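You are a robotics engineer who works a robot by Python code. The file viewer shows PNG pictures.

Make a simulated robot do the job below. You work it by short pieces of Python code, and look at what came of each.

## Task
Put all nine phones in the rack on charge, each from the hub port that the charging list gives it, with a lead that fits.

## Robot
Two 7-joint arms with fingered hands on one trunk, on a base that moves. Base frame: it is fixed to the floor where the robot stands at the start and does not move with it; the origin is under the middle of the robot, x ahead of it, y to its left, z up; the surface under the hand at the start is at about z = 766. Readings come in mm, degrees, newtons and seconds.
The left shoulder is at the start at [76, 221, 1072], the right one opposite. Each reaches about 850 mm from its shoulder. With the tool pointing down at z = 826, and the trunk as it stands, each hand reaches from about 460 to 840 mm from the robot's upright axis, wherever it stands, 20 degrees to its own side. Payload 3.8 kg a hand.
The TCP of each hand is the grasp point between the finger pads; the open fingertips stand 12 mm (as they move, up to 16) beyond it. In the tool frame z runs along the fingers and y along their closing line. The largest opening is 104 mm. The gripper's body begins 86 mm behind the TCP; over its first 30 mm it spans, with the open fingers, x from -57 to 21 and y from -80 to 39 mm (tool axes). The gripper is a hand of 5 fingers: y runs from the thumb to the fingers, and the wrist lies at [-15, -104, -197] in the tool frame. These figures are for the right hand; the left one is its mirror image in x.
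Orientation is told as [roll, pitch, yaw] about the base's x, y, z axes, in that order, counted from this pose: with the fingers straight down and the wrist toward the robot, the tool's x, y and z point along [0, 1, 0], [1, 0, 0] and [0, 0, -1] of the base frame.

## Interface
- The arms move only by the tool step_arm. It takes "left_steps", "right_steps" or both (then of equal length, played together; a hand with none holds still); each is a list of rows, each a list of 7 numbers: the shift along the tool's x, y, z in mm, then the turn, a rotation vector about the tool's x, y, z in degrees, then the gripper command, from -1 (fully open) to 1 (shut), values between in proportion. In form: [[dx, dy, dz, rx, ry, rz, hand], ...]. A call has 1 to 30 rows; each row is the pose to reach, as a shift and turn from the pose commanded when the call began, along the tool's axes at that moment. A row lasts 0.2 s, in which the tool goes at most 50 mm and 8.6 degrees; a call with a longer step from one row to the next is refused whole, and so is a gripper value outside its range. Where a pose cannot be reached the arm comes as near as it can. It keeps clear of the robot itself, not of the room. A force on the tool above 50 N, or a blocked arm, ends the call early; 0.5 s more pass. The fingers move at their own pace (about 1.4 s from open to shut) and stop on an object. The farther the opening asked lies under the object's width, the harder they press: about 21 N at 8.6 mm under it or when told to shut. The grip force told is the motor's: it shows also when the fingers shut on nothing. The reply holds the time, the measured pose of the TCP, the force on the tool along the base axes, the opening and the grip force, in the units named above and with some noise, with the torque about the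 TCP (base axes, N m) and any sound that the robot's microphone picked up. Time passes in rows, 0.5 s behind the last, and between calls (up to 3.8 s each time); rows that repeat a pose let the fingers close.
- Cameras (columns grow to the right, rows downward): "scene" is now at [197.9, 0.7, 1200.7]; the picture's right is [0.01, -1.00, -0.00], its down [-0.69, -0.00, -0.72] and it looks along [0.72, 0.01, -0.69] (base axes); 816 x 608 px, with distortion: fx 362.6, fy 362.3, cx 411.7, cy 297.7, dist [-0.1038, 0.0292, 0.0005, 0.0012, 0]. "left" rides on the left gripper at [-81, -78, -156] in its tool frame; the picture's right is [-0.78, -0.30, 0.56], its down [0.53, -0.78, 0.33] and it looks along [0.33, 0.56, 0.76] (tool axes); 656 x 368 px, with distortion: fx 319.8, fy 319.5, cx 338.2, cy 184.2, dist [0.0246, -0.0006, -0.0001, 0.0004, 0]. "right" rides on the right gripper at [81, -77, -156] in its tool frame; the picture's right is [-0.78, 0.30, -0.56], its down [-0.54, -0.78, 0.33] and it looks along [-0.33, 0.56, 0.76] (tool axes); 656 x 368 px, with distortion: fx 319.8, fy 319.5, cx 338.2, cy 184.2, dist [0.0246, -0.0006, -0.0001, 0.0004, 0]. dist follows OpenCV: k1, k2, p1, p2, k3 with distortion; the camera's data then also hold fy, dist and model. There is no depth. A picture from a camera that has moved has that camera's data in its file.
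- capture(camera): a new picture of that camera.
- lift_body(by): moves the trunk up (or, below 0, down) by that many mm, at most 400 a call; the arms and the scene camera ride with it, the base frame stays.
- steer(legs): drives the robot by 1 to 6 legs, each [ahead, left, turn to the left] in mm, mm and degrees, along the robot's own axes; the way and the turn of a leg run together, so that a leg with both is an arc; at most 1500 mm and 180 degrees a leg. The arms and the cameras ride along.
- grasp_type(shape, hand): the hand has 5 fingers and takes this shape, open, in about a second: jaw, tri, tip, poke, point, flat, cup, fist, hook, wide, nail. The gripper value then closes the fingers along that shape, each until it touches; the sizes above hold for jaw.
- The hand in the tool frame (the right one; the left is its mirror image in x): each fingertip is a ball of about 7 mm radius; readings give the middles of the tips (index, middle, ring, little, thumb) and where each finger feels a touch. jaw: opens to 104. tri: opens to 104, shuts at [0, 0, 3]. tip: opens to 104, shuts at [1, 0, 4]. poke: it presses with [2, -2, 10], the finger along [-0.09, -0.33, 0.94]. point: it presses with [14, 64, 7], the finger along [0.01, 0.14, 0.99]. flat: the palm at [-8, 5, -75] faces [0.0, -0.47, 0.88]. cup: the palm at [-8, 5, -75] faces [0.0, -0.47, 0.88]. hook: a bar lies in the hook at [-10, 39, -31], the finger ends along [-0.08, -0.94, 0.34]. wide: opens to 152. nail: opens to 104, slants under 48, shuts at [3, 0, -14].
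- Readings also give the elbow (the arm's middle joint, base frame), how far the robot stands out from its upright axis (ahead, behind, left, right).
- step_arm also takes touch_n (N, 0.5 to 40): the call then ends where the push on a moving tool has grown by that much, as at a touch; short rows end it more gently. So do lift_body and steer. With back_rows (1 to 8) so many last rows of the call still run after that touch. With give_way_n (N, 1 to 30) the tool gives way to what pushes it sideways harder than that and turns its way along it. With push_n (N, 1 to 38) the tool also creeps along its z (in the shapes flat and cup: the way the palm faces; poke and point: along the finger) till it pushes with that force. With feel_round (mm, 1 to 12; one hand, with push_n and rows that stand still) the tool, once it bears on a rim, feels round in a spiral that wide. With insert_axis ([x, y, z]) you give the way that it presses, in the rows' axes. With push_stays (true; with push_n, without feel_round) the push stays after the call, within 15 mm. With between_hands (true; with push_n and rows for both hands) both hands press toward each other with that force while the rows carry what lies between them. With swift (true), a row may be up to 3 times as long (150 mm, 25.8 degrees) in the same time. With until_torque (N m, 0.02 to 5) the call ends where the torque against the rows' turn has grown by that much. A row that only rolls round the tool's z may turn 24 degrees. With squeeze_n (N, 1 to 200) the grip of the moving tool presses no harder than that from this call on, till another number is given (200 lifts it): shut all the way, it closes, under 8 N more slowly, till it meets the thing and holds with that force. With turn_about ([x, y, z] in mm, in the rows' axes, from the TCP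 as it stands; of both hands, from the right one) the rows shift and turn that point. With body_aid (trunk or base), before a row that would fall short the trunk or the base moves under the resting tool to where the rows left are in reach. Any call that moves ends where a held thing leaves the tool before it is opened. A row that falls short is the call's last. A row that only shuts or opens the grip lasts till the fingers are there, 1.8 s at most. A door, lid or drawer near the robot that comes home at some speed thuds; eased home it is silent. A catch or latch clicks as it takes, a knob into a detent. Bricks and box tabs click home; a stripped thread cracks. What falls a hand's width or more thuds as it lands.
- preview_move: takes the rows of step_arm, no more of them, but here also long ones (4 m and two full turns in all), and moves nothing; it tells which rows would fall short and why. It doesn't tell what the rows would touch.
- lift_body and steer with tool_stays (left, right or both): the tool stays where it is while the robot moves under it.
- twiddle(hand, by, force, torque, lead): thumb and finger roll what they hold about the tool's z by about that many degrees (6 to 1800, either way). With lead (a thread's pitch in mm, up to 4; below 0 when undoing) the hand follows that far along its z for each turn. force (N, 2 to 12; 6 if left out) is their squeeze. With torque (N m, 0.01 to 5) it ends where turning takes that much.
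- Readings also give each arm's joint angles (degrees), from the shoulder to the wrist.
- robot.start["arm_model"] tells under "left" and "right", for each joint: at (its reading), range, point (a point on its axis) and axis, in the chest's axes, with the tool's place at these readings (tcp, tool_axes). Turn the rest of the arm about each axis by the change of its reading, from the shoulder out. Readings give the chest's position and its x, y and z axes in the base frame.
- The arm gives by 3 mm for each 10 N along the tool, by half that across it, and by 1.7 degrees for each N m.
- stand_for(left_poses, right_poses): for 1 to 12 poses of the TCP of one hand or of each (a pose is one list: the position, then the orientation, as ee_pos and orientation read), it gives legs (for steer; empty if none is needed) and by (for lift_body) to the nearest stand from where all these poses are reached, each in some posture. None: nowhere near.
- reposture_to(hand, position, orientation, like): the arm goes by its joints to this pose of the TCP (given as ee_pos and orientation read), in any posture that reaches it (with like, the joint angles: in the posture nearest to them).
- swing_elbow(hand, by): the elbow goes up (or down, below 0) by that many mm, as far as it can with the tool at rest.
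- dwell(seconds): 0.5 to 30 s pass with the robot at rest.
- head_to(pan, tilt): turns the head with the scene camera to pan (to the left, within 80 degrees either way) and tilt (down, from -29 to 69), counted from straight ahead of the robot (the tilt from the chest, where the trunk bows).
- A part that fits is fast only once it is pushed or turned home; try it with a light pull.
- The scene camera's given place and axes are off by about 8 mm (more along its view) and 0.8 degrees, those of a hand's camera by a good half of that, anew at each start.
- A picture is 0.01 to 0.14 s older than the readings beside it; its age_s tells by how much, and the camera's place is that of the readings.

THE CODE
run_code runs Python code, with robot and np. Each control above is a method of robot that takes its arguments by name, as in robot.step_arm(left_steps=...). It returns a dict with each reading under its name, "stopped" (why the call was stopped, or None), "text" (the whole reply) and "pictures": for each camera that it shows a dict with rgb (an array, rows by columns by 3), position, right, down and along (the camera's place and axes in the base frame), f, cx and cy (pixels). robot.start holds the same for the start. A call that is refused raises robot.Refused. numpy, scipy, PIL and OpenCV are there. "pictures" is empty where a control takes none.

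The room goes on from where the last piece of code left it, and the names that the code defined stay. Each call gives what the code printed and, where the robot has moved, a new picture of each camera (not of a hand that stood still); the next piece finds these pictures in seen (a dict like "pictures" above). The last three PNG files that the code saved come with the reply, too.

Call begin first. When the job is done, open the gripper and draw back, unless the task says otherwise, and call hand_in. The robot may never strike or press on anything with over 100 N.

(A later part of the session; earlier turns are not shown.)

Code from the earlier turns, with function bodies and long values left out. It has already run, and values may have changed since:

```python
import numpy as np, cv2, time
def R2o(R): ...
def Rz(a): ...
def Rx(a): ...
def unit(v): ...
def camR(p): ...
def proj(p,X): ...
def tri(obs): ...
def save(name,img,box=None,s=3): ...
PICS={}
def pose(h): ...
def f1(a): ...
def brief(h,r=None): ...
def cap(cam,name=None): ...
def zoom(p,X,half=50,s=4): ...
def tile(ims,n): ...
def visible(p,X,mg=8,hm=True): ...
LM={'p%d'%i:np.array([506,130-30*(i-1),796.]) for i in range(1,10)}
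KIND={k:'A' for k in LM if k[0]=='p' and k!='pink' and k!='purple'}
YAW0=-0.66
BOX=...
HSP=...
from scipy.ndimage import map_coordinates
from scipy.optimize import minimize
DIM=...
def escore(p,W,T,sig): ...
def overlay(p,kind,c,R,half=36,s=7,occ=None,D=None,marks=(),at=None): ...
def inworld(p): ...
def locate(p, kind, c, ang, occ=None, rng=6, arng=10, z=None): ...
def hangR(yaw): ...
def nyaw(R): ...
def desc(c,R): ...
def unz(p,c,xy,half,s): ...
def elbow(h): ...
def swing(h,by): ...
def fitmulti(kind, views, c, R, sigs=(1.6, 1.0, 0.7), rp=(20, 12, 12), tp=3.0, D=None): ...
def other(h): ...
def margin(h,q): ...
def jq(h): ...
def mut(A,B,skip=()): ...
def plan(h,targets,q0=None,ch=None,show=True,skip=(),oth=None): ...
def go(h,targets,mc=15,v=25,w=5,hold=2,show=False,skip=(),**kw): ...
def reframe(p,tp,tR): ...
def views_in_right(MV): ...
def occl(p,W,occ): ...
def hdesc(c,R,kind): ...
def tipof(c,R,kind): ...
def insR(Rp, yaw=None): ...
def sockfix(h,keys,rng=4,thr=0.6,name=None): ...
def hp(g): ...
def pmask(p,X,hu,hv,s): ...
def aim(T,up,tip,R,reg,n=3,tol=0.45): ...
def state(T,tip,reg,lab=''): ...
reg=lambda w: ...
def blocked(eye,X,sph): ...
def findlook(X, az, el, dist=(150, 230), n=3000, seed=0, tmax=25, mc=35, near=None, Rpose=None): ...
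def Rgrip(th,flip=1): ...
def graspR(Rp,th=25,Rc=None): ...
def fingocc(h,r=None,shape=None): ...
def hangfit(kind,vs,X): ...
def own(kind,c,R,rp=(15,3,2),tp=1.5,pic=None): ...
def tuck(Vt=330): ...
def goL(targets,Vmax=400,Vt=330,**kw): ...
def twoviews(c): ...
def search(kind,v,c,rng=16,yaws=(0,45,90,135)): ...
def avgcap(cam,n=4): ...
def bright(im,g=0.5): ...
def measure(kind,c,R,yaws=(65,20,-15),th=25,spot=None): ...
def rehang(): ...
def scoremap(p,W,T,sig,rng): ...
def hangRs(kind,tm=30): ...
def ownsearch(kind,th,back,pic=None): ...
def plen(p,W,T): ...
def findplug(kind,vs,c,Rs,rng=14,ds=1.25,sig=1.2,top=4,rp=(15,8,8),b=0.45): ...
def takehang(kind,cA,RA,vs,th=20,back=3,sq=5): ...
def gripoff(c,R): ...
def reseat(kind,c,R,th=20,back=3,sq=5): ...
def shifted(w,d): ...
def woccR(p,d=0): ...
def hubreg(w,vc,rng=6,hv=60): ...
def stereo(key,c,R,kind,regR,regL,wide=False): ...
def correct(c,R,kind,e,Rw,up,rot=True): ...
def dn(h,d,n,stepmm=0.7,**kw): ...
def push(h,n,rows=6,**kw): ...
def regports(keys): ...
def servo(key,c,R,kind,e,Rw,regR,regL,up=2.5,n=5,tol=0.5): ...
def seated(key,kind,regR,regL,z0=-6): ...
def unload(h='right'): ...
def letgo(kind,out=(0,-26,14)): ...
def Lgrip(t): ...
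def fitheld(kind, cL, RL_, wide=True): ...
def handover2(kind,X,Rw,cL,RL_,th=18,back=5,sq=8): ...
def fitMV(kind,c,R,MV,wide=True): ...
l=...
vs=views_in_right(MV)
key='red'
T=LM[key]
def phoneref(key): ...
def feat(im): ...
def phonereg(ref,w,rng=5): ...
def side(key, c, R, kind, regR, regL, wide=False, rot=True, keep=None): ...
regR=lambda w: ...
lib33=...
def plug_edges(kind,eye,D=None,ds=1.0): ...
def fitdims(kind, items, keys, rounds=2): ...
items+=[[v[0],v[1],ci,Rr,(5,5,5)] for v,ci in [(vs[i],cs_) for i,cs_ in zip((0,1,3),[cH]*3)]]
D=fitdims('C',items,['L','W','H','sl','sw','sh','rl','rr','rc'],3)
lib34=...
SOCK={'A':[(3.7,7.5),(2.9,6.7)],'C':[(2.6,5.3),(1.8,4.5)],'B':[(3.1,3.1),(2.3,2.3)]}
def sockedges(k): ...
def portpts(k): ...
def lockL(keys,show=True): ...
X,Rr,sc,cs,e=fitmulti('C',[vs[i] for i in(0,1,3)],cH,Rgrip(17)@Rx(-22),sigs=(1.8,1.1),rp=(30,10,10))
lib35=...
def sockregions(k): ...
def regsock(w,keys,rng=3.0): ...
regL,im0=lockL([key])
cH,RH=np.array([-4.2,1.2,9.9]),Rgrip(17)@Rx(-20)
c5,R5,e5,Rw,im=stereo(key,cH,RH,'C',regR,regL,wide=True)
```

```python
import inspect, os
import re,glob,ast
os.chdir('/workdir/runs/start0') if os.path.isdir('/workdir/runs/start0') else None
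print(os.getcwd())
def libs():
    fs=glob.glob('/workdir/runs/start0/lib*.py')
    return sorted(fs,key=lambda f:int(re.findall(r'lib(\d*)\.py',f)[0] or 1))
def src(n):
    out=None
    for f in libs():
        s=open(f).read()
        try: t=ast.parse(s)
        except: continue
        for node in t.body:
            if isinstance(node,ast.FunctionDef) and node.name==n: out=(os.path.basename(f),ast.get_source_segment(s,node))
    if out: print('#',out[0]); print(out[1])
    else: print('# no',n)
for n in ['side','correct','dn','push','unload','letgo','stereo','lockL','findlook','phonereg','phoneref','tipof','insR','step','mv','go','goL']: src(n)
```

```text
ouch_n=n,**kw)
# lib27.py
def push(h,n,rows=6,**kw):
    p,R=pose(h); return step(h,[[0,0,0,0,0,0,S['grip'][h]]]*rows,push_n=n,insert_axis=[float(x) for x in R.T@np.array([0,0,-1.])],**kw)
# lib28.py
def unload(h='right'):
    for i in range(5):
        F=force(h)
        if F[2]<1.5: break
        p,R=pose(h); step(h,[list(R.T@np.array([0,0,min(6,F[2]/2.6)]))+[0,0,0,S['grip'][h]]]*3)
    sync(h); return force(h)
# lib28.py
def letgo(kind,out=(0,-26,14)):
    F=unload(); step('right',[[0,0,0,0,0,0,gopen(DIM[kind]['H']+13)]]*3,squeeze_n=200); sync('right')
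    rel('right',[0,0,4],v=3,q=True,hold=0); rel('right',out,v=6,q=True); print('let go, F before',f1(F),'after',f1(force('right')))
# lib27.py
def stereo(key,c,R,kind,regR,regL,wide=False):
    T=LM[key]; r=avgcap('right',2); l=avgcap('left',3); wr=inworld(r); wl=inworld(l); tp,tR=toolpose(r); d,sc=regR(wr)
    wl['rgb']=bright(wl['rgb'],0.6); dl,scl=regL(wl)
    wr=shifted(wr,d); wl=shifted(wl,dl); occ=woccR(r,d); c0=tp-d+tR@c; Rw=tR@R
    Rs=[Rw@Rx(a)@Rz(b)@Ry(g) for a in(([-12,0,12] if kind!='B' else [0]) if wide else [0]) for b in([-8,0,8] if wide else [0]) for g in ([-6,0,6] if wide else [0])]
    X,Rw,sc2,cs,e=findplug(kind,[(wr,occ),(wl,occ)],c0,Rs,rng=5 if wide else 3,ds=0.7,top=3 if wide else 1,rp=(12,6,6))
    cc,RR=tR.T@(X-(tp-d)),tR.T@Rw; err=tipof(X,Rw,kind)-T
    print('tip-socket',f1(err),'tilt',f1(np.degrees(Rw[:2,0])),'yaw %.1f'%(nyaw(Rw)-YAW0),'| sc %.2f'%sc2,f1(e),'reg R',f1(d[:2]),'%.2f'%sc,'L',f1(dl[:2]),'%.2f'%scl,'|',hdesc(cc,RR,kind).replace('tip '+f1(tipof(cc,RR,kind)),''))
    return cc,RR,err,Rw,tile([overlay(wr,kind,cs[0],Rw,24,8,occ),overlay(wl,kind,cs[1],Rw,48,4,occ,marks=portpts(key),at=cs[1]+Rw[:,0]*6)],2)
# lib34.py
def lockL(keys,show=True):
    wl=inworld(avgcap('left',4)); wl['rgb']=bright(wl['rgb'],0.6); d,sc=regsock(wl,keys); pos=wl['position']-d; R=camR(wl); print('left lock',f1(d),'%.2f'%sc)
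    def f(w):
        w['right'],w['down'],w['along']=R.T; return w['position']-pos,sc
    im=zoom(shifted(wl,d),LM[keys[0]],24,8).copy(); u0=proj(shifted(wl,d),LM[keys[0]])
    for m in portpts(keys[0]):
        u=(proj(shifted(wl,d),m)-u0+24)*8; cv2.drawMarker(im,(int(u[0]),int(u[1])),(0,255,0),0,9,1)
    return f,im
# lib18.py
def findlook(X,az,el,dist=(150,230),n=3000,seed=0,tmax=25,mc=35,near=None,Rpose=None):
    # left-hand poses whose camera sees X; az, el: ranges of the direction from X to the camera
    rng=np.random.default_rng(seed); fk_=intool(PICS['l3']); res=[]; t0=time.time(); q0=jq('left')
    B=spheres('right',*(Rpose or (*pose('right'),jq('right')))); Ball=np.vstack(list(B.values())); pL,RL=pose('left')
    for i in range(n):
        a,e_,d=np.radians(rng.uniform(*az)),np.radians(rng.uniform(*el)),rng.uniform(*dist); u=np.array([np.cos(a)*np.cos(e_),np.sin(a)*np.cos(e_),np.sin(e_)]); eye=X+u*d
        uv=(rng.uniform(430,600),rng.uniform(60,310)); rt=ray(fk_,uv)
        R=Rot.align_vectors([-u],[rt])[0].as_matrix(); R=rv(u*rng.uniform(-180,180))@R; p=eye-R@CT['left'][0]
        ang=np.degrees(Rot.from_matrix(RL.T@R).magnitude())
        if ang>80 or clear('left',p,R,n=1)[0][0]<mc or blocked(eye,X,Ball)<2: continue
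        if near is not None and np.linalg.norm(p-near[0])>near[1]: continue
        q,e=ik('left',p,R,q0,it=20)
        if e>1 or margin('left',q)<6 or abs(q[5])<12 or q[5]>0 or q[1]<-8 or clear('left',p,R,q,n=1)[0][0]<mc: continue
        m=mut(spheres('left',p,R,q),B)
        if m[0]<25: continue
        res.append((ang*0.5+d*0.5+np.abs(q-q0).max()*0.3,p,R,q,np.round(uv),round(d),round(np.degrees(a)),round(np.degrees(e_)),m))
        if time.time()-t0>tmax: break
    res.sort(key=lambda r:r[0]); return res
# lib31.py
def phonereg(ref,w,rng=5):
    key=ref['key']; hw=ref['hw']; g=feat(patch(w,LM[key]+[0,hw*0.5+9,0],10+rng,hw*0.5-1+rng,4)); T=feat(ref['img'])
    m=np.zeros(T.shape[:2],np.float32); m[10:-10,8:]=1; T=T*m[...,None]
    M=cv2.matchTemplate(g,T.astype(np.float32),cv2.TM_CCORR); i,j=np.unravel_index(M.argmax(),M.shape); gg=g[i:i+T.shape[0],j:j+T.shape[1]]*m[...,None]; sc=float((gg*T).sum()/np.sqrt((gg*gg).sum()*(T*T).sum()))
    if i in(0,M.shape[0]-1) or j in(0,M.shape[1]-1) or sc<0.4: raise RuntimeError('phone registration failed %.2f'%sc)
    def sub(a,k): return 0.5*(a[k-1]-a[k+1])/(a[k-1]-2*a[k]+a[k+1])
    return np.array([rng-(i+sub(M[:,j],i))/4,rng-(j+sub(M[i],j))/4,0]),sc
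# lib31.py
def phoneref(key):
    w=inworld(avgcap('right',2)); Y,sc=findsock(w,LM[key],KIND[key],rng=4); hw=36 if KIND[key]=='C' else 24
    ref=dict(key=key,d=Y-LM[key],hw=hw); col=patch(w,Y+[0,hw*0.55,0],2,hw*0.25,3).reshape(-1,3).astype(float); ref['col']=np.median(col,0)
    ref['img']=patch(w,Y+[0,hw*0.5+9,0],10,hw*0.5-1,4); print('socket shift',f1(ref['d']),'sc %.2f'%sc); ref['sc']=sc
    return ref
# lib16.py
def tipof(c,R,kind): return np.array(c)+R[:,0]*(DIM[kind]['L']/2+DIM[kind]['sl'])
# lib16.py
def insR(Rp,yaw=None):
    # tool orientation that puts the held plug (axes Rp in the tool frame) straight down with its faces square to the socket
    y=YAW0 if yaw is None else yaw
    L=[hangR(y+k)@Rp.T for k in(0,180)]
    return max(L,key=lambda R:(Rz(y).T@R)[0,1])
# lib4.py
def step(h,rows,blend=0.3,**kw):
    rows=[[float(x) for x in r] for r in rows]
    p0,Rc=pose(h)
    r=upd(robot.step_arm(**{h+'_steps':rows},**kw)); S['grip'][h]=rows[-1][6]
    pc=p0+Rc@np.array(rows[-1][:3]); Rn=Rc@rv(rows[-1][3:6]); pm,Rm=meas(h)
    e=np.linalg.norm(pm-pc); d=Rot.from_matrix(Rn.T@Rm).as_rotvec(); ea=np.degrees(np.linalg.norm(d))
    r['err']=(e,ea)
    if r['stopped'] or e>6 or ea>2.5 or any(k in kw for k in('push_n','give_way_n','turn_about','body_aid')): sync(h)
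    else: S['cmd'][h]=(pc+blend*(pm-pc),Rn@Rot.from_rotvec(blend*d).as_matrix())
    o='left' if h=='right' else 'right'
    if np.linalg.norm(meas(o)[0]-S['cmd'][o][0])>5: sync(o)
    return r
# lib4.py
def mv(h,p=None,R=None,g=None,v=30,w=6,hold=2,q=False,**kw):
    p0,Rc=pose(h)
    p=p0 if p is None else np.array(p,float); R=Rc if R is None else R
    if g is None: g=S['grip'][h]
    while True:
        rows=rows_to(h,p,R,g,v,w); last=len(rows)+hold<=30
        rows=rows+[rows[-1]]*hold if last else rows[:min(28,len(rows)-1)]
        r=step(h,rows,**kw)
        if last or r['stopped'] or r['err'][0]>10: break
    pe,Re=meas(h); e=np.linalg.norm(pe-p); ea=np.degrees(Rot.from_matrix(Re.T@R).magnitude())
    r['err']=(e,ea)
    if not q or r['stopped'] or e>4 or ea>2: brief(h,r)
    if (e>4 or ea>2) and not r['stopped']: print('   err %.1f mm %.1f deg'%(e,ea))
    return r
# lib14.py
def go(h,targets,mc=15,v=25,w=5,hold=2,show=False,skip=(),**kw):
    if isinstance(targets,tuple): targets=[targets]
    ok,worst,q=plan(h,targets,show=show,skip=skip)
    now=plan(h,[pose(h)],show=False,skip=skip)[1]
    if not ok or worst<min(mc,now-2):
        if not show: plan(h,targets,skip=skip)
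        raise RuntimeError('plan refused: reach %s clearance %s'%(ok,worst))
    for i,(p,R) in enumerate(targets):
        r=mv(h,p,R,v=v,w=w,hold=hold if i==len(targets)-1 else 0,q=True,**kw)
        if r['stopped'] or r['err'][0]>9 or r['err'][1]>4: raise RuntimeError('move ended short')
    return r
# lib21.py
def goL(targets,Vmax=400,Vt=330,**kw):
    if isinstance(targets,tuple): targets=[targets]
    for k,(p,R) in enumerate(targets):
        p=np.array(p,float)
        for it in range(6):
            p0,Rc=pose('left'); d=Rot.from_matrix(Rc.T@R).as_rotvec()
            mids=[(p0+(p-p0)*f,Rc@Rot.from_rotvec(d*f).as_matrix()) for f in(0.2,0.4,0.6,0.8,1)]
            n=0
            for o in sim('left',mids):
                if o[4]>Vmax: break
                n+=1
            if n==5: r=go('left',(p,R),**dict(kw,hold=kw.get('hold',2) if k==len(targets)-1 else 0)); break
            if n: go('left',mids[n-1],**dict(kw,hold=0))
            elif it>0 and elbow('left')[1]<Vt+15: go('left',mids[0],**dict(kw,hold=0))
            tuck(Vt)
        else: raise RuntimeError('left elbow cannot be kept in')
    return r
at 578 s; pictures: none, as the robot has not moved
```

```python
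for n in ['side','correct','dn','findplug','fitmulti','overlay','woccR','portpts','regsock','findsock','hdesc','nyaw','hangR']: src(n)
```

```text
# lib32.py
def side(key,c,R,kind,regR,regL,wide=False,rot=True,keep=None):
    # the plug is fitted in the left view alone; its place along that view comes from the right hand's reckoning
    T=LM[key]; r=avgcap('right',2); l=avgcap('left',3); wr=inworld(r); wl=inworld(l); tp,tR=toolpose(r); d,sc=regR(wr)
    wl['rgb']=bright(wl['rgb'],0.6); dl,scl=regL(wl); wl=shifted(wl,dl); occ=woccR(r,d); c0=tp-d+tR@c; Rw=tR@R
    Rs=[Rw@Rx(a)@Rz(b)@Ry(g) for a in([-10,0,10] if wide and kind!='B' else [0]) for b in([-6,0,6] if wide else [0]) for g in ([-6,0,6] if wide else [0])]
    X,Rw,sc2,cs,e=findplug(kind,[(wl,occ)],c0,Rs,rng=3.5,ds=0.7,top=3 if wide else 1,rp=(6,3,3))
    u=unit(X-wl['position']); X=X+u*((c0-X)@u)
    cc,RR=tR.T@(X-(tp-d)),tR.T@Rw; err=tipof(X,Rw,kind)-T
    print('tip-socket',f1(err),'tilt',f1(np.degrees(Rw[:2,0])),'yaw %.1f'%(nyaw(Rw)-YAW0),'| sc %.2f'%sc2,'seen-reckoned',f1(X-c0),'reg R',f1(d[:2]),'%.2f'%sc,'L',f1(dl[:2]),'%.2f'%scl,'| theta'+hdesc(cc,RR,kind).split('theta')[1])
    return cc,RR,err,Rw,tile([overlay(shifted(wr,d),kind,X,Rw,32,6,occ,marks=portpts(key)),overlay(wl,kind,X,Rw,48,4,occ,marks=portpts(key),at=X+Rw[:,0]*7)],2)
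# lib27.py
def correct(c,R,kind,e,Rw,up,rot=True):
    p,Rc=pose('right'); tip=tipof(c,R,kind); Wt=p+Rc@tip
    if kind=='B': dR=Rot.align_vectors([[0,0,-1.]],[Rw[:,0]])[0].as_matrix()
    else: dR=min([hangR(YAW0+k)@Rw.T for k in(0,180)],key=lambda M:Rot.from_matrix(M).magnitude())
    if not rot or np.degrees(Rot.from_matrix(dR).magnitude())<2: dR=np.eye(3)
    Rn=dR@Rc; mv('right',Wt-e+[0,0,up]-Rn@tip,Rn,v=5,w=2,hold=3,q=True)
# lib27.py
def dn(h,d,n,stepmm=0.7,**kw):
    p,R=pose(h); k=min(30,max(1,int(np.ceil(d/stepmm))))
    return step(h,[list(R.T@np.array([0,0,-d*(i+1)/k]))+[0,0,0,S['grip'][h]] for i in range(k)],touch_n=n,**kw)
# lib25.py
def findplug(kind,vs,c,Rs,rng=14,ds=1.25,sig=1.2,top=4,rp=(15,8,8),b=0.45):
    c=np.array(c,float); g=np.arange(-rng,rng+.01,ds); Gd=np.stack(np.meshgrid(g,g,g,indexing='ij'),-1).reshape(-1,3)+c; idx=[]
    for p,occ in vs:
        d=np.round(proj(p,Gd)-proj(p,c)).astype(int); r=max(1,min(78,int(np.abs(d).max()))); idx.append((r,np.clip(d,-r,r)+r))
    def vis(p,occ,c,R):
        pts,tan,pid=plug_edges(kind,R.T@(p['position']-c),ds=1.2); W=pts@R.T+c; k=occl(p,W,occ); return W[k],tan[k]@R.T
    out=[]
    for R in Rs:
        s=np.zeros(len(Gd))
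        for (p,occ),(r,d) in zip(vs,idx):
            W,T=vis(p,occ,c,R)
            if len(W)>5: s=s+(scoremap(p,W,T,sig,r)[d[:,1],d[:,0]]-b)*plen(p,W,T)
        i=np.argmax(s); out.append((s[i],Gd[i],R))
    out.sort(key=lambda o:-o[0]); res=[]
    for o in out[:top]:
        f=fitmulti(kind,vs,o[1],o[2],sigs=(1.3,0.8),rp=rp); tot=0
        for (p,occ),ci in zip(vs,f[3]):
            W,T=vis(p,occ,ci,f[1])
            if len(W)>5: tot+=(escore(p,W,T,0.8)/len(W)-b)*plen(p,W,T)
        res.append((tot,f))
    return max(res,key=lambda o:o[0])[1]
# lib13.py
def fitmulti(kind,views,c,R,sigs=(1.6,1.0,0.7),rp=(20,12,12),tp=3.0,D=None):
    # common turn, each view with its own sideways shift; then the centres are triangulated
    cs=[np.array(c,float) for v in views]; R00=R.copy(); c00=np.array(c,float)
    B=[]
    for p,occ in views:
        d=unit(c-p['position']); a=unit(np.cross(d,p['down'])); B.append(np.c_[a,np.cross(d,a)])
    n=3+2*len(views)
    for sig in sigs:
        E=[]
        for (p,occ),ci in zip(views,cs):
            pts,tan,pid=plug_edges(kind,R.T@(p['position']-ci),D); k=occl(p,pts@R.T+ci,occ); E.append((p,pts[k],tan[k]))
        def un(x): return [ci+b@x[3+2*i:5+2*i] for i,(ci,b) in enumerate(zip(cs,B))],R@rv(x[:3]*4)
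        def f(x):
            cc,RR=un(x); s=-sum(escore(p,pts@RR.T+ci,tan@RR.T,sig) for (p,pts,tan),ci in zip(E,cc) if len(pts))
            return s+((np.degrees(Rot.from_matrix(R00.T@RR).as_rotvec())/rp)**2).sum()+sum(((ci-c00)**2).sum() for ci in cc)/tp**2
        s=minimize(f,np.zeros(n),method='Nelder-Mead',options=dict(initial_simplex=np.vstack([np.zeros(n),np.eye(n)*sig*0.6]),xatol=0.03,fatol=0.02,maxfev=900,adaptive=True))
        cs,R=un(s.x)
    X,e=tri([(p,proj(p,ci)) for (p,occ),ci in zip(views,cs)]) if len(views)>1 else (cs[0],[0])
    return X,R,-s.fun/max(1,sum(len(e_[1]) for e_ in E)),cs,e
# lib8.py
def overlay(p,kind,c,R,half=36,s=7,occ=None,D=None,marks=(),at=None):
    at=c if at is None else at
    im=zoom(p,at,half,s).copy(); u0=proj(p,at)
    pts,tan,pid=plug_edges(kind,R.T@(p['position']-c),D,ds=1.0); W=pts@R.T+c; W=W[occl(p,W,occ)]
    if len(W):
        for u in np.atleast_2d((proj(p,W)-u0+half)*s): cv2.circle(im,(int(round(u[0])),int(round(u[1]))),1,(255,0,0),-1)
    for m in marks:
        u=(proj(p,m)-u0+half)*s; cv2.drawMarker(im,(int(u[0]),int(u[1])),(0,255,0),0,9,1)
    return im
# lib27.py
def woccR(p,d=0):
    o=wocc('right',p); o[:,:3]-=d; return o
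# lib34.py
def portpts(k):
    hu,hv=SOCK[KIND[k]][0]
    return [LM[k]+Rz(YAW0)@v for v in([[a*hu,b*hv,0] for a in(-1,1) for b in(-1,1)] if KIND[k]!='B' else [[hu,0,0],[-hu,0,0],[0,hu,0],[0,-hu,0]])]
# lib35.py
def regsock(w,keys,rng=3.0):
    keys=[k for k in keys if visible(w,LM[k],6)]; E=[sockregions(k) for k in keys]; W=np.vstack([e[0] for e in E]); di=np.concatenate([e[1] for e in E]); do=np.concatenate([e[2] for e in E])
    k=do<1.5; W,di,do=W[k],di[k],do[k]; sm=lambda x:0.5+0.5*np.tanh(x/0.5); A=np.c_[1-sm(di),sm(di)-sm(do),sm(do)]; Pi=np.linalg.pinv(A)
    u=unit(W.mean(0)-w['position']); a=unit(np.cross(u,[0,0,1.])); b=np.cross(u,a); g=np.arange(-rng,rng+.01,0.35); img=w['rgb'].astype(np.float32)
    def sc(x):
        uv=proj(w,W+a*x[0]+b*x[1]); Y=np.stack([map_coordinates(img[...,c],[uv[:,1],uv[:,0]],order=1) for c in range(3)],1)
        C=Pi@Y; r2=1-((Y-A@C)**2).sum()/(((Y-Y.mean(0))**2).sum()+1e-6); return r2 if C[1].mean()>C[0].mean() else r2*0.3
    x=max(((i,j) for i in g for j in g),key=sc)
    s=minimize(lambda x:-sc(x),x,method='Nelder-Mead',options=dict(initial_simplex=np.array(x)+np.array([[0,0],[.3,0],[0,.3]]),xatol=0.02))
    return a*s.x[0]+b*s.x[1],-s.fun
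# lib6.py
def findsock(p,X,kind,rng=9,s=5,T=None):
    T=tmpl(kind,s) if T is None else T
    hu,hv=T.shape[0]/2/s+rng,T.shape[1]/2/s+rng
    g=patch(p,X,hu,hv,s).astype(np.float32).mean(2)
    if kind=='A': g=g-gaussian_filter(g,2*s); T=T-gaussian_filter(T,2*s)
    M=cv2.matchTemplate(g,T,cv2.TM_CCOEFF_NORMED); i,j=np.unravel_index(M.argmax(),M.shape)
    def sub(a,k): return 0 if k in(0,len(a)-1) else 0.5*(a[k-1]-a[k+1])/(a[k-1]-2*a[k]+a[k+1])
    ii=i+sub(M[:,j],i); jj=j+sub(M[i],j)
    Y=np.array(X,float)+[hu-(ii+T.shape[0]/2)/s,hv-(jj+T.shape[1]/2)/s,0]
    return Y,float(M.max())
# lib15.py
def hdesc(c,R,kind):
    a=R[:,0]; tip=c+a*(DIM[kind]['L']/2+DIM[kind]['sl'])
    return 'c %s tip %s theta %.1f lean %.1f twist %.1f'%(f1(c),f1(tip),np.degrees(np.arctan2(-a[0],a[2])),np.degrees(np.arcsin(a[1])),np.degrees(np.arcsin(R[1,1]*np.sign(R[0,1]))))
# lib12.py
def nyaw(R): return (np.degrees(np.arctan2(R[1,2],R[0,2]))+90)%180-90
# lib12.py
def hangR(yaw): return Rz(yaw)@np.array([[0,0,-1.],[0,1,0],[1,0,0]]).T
at 578 s; pictures: none, as the robot has not moved
```

```python
for n in ['hover','settle','nip','twoviews','takehang','hangRs','fitheld','graspR','measure','Rgrip','Lgrip']: src(n)
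```

```text
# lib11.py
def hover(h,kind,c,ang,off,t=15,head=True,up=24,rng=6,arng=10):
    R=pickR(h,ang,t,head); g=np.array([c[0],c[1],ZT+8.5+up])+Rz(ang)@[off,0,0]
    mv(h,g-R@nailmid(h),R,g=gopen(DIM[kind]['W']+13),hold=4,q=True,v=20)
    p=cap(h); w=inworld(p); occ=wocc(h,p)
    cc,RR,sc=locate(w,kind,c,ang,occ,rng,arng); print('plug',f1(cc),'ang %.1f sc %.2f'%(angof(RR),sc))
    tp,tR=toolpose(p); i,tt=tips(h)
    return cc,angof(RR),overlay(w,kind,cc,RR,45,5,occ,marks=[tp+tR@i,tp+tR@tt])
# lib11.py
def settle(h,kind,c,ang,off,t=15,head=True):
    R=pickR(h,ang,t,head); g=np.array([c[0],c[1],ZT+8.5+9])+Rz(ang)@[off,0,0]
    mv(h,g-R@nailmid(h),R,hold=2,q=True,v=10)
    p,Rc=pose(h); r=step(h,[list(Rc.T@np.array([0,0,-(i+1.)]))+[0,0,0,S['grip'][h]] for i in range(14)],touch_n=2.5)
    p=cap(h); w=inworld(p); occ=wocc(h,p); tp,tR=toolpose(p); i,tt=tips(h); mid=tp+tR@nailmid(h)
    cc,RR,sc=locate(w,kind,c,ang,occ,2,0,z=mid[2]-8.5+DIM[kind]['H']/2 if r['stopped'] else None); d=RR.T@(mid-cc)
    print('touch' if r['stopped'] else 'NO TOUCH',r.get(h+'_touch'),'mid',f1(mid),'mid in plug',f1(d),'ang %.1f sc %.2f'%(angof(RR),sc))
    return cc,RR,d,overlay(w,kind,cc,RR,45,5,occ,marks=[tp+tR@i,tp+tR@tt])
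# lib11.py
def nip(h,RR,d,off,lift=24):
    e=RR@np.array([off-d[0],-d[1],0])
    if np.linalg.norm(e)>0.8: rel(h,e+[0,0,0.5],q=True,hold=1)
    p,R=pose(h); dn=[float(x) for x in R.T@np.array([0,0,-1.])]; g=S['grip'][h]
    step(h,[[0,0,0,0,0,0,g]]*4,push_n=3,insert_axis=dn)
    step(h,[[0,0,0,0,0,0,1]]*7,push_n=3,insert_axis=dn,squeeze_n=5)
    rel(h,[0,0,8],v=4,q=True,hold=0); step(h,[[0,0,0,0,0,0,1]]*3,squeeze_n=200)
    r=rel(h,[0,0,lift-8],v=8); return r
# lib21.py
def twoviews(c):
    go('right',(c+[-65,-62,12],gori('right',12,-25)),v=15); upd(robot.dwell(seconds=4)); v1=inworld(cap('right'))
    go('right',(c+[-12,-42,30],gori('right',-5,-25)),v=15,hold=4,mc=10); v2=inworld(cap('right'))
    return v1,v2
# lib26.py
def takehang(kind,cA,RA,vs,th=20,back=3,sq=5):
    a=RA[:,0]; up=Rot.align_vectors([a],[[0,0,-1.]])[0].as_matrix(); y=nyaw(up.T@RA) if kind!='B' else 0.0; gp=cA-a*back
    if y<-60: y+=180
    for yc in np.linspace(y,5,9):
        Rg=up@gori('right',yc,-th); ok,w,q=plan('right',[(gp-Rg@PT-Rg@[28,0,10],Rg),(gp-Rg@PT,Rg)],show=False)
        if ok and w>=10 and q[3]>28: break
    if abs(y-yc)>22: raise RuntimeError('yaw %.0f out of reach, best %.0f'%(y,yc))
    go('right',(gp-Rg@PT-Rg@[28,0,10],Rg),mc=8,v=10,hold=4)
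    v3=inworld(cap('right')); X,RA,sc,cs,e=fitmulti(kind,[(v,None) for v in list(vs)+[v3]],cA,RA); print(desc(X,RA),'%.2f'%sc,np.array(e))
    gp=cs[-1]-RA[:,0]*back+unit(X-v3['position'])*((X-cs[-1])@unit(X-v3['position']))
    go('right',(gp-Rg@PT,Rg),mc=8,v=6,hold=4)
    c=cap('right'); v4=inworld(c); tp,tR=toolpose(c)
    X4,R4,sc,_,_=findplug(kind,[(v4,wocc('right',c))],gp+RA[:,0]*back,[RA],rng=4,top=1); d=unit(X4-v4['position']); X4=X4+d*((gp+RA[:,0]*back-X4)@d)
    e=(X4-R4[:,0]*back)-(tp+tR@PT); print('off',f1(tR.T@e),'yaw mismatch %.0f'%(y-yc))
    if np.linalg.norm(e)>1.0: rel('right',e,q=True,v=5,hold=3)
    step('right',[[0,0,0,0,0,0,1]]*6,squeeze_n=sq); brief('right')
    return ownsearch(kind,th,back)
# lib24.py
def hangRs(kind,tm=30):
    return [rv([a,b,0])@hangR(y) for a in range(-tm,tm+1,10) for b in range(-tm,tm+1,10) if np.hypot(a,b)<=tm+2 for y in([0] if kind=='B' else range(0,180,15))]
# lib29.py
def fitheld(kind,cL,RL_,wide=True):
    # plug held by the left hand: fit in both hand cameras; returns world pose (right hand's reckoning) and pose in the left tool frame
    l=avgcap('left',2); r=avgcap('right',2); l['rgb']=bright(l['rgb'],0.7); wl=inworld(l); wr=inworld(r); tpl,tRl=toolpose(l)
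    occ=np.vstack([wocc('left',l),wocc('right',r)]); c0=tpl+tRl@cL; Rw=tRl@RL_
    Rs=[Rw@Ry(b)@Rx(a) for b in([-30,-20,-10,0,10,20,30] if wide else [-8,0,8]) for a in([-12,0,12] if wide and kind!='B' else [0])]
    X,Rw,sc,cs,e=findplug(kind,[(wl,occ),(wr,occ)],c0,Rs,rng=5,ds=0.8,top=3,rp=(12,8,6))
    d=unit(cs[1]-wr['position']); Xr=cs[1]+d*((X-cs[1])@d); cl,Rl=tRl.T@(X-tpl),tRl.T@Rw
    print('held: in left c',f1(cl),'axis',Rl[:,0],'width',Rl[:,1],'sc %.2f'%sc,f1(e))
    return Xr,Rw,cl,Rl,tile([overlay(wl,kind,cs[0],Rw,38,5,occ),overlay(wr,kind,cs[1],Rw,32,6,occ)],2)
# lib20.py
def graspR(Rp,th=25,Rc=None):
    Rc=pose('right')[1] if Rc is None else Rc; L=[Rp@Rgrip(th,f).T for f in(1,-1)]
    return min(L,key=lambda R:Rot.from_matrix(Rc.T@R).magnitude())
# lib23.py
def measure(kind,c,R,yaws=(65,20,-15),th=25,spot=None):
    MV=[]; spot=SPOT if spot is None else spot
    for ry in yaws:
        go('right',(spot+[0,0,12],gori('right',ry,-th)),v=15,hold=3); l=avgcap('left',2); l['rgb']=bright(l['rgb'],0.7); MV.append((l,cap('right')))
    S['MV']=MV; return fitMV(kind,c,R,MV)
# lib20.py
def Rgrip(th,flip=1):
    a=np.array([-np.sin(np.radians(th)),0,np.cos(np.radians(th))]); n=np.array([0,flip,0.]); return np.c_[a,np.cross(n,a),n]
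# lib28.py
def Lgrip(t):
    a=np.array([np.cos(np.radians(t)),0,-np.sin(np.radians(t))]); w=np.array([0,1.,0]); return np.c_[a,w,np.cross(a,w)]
at 578 s; pictures: none, as the robot has not moved
```

```python
brief('right'); print(key,T,cH,hdesc(cH,RH,'C'))
c5,R5,e5,Rw5,im=side(key,cH,RH,'C',regR,regL,wide=True)
save(im,'a.png')
l=inworld(avgcap('left',3)); l['rgb']=bright(l['rgb'],0.6)
r_=inworld(avgcap('right',3))
save(tile([zoom(l,T+[0,0,10],48,7),zoom(r_,T+[0,0,10],48,7)],2),'b.png')
```

```text
R p [660.7 106.1 957.9] o [16.1 2.0 -23.6] F [0.0 -0.1 -0.2] gap 0.0 gf 7.5 {'right_touch': [[0.9, 4.7, 4.5], None, None, None, [0.2, -2.4, 4.1]], "right joints allow a turn about the tool's z of": [60.0, -150.0]} 
red [663.64 104.33 923.54] [-4.2  1.2  9.9] c [-4.2 1.2 9.9] tip [-8.9 1.2 25.3] theta 17.0 lean 0.0 twist -20.0
tip-socket [0.8 -1.0 5.5] tilt [-0.9 -4.9] yaw -13.2 | sc 1.01 seen-reckoned [0.5 0.8 -1.5] reg R [-2.2 1.6] 0.81 L [0.6 0.8] 0.63 | theta 21.0 lean 3.1 twist -9.5
Traceback (most recent call last):
  File "code110", line 3, in <module>
    save(im,'a.png')
    ~~~~^^^^^^^^^^^^
cv2.error: OpenCV(4.12.0) :-1: error: (-5:Bad argument) in function 'resize'
> Overload resolution failed:
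>  - src is not a numpy array, neither a scalar
>  - Expected Ptr<cv::UMat> for argument 'src'
at 578 s; pictures: none, as the robot has not moved
```

```python
for n in ['save','tile','zoom','patch','avgcap','rel','brief']: src(n)
save('a.png',im)
l=inworld(avgcap('left',3)); l['rgb']=bright(l['rgb'],0.6)
r_=inworld(avgcap('right',3))
save('b.png',tile([zoom(l,T+[0,0,10],48,7),zoom(r_,T+[0,0,10],48,7)],2))
```

```text
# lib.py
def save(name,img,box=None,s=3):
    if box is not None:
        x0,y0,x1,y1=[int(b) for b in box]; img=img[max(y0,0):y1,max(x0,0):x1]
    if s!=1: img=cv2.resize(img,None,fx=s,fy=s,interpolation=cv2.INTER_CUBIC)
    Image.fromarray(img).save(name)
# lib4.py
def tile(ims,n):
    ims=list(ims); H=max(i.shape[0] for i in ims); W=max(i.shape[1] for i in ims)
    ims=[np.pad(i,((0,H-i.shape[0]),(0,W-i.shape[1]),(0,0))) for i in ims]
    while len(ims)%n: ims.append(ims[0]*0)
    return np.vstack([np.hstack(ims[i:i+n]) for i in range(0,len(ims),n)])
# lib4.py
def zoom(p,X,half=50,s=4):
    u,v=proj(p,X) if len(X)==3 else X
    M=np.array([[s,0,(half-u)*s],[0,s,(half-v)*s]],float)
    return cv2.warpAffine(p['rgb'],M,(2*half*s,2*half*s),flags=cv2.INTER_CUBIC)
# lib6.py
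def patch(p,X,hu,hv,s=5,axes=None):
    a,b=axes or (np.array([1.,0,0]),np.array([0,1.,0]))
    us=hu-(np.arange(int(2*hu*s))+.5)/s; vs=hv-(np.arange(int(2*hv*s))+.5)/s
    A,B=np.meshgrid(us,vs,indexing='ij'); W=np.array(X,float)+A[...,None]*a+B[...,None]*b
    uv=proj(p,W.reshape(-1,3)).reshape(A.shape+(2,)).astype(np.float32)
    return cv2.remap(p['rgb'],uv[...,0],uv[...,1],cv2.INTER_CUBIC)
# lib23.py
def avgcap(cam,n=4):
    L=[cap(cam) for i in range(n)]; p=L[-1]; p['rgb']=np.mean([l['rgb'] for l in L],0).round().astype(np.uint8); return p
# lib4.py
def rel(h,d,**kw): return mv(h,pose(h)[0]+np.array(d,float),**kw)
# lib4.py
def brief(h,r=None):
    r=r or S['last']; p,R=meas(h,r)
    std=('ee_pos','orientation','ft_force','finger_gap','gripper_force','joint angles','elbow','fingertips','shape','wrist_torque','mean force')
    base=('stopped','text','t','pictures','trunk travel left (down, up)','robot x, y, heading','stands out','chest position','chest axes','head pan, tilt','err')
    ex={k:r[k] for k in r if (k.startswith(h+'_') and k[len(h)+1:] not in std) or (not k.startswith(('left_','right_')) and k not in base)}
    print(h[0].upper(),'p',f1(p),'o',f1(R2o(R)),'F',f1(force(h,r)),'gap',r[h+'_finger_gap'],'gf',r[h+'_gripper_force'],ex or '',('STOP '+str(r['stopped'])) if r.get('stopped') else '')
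at 578 s; pictures: none, as the robot has not moved
```

```python
def sv(n,im): save(n,im,s=1)
sv('a.png',im)
sv('b.png',tile([zoom(l,T+[0,0,10],48,7),zoom(r_,T+[0,0,10],48,7)],2))
```

```text
at 578 s; pictures: a.png, b.png
```

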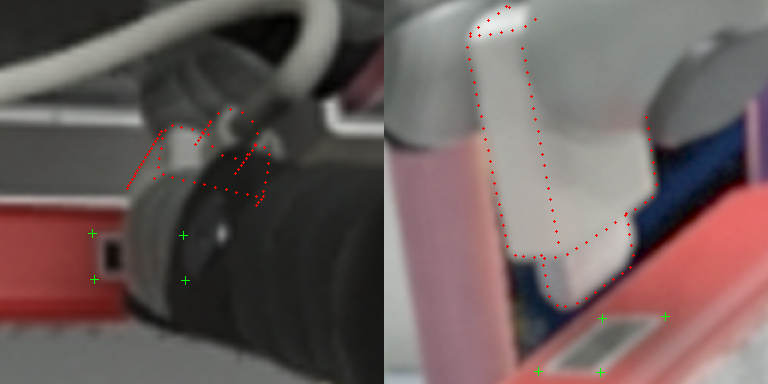

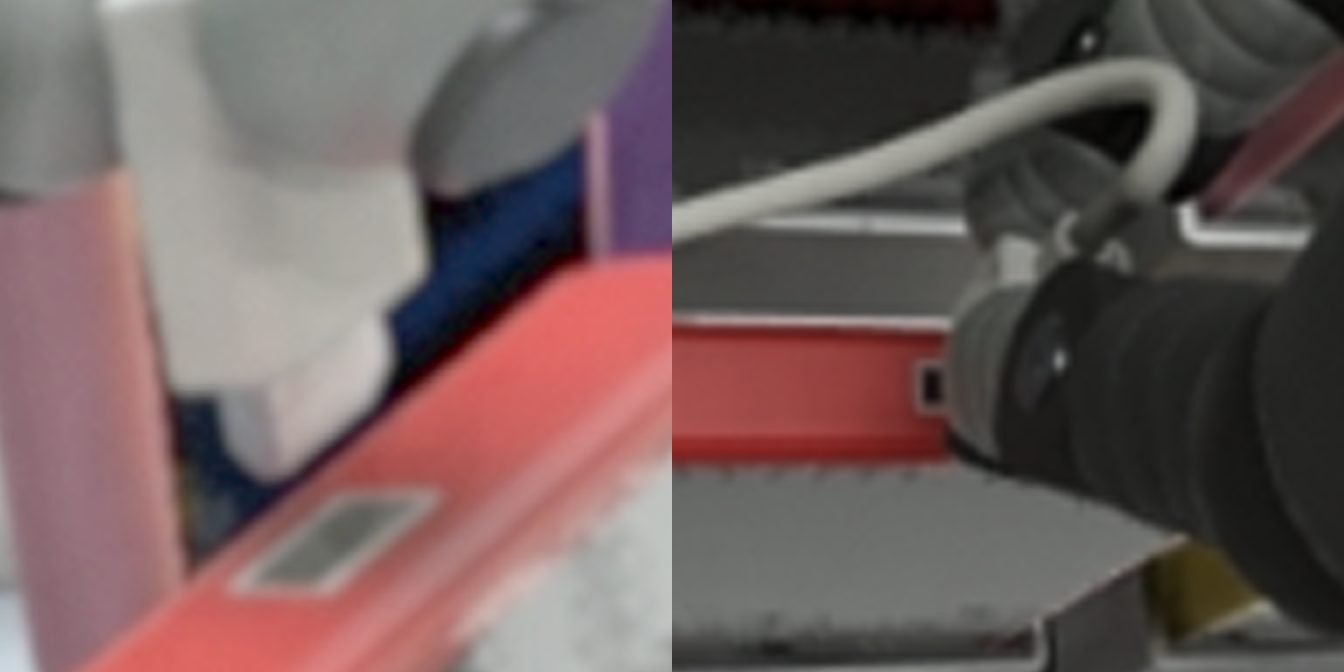

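```python
cH,RH=c5,R5
correct(cH,RH,'C',e5,Rw5,4)
brief('right')
c5,R5,e5,Rw5,im=side(key,cH,RH,'C',regR,regL,wide=True)
sv('a.png',im)
l=inworld(avgcap('left',3)); l['rgb']=bright(l['rgb'],0.6)
r_=inworld(avgcap('right',3))
sv('b.png',tile([zoom(l,T+[0,0,10],48,7),zoom(r_,T+[0,0,10],48,7)],2))
```

```text
R p [661.7 104.9 956.0] o [21.1 3.2 -10.4] F [0.3 -0.2 0.1] gap 0.0 gf 7.9 {'right_touch': [[0.5, 5.2, 6.0], None, None, None, [0.2, -2.5, 4.1]], "right joints allow a turn about the tool's z of": [80.0, -130.0]} 
tip-socket [-1.6 3.2 5.1] tilt [-5.1 8.8] yaw 2.9 | sc 1.07 seen-reckoned [0.3 0.1 0.1] reg R [-0.5 0.6] 0.49 L [0.7 0.7] 0.63 | theta 13.3 lean -3.5 twist -12.2
at 581 s; pictures: scene, right, a.png, b.png
```

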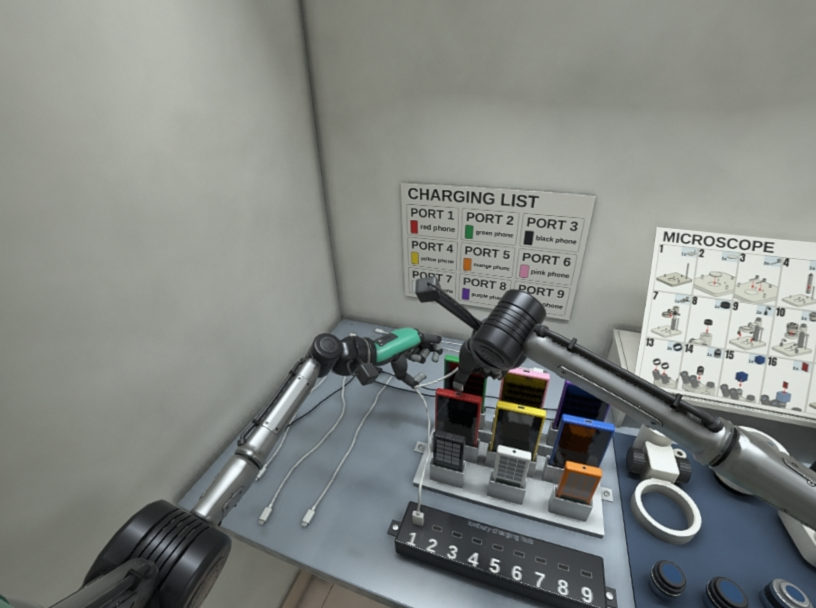

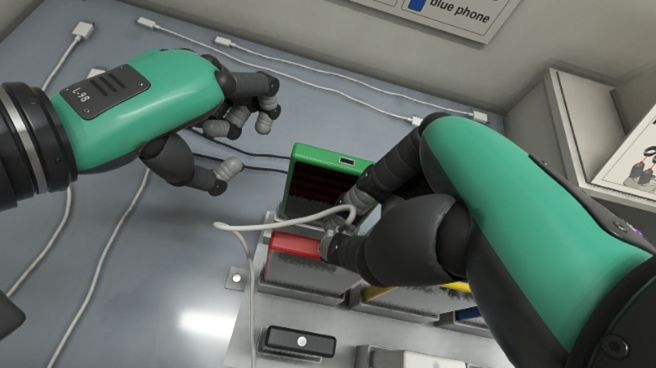

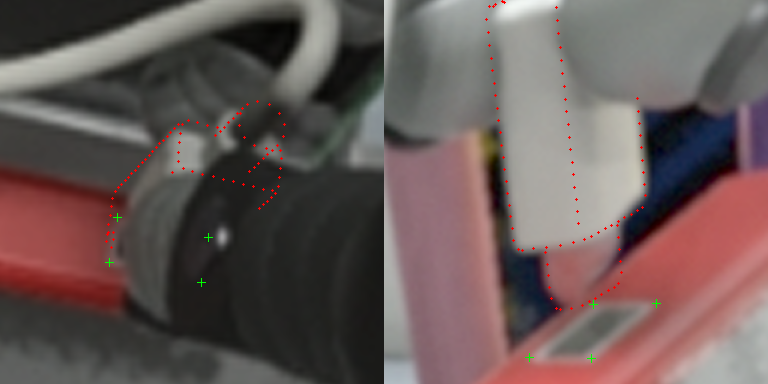

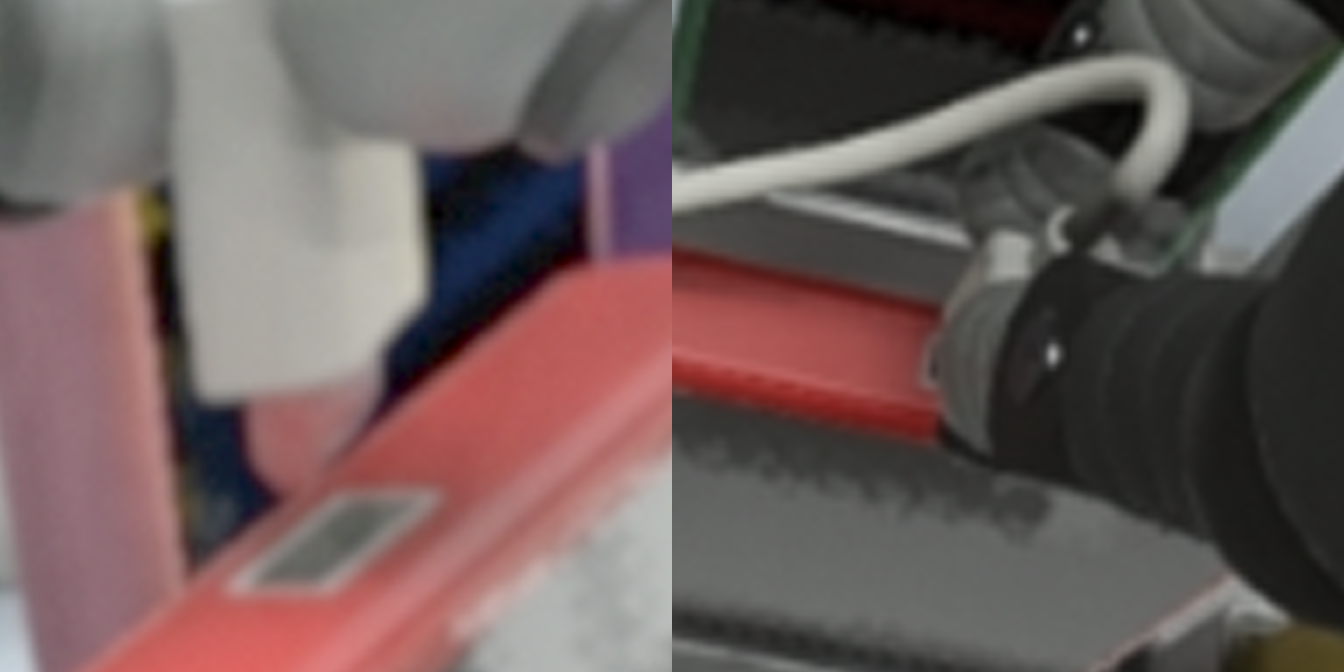

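```python
LOOK2=pose('left'); print(LOOK2[0],R2o(LOOK2[1]),jq('left'))
res=findlook(T+[0,0,8],(150,185),(5,25),dist=(130,230),n=6000,tmax=40,mc=30)
for r in res[:8]: print(round(r[0]),f1(r[1]),f1(R2o(r[2])),np.round(r[3]),r[4:])
for n in ['plan','clear','spheres','mut','blocked','tuck','sim']: src(n)
```

```text
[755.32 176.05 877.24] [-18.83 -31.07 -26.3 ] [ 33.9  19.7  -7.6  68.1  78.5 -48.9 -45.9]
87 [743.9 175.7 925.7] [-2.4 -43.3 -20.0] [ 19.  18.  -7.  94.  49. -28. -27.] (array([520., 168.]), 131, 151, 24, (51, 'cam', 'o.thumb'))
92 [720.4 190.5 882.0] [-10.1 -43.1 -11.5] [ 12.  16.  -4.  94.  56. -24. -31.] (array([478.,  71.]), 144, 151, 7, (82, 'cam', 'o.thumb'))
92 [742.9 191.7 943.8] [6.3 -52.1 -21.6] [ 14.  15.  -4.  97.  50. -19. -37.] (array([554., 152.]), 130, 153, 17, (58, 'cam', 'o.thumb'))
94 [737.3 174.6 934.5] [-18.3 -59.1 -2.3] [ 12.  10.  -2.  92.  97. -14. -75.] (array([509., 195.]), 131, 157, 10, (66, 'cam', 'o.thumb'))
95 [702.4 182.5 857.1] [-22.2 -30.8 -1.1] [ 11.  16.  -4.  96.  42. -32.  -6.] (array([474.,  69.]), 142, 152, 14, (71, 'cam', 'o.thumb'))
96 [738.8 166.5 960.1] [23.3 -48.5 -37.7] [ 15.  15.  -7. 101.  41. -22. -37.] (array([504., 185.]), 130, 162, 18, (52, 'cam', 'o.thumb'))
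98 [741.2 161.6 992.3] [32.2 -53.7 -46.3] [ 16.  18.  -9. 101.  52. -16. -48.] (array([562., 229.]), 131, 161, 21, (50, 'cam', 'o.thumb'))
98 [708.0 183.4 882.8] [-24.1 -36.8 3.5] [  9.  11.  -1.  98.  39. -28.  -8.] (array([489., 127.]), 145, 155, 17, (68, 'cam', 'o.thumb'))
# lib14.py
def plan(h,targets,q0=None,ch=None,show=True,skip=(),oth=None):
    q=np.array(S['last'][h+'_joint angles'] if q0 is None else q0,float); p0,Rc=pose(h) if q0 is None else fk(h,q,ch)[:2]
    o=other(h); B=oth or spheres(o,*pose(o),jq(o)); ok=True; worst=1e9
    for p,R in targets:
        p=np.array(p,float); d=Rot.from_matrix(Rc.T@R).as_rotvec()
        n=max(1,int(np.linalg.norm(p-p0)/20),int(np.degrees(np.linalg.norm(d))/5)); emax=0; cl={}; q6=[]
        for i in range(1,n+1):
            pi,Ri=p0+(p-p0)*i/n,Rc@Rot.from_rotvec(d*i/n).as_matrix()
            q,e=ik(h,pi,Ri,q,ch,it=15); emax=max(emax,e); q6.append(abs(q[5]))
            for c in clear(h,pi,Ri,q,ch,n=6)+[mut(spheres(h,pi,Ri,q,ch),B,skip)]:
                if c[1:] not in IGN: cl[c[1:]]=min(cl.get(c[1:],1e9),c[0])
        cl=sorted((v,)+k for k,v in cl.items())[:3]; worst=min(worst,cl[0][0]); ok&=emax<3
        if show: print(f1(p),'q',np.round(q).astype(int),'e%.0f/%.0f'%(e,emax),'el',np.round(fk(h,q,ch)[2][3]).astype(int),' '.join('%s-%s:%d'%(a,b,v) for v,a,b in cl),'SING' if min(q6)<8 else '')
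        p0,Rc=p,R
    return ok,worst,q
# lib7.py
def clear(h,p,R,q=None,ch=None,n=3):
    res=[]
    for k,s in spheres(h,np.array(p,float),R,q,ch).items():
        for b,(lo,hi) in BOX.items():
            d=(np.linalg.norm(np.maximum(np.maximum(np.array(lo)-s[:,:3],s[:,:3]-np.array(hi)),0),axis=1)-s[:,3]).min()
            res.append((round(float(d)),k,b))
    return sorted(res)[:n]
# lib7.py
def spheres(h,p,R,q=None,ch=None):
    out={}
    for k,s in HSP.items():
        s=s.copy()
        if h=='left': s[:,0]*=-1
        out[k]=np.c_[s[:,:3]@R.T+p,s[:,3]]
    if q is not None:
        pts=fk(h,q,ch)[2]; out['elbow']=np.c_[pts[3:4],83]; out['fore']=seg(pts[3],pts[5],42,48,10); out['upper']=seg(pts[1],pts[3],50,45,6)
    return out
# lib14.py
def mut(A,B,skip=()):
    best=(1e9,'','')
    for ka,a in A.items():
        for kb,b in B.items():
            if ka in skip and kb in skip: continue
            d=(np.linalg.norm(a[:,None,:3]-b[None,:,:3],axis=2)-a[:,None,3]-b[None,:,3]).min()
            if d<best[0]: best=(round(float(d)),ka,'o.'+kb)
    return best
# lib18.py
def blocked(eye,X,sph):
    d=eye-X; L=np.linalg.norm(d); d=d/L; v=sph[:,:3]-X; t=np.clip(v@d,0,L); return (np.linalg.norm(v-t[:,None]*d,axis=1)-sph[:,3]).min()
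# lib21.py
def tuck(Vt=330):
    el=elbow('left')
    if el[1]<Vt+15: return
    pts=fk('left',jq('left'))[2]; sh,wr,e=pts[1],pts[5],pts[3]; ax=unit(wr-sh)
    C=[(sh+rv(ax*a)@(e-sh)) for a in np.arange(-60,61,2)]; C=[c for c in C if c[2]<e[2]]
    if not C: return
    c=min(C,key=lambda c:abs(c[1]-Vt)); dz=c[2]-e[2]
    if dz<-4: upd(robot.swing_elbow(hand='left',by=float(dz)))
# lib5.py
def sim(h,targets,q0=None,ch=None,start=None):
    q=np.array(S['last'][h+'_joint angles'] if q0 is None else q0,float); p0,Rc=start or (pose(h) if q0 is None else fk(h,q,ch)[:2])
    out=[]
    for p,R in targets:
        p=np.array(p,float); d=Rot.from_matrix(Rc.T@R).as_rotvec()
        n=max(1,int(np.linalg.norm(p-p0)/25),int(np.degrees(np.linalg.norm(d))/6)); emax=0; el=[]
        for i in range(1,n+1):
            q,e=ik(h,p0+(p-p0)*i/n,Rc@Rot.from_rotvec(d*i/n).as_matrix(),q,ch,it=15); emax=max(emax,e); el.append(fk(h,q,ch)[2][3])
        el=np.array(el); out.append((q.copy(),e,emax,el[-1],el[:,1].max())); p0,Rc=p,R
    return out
at 581 s; pictures: none, as the robot has not moved
```

```python
wl1=inworld(avgcap('left',4)); wl1['rgb']=bright(wl1['rgb'],0.6); dl,_=regL(wl1); wl1=shifted(wl1,dl)
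sc_=inworld(cap('scene')); rr=inworld(cap('right'))
print(tri([(sc_,(418,386)),(rr,(218,226))]))
print(BOX); print({k:np.round(v) for k,v in HSP.items()})
sv('a.png',wl1['rgb'])
print(src('shifted'),src('inworld'),src('cap'))
```

```text
Traceback (most recent call last):
  File "code115", line 2, in <module>
    sc_=inworld(cap('scene')); rr=inworld(cap('right'))
KeyError: 'scene'
at 581 s; pictures: none, as the robot has not moved
```

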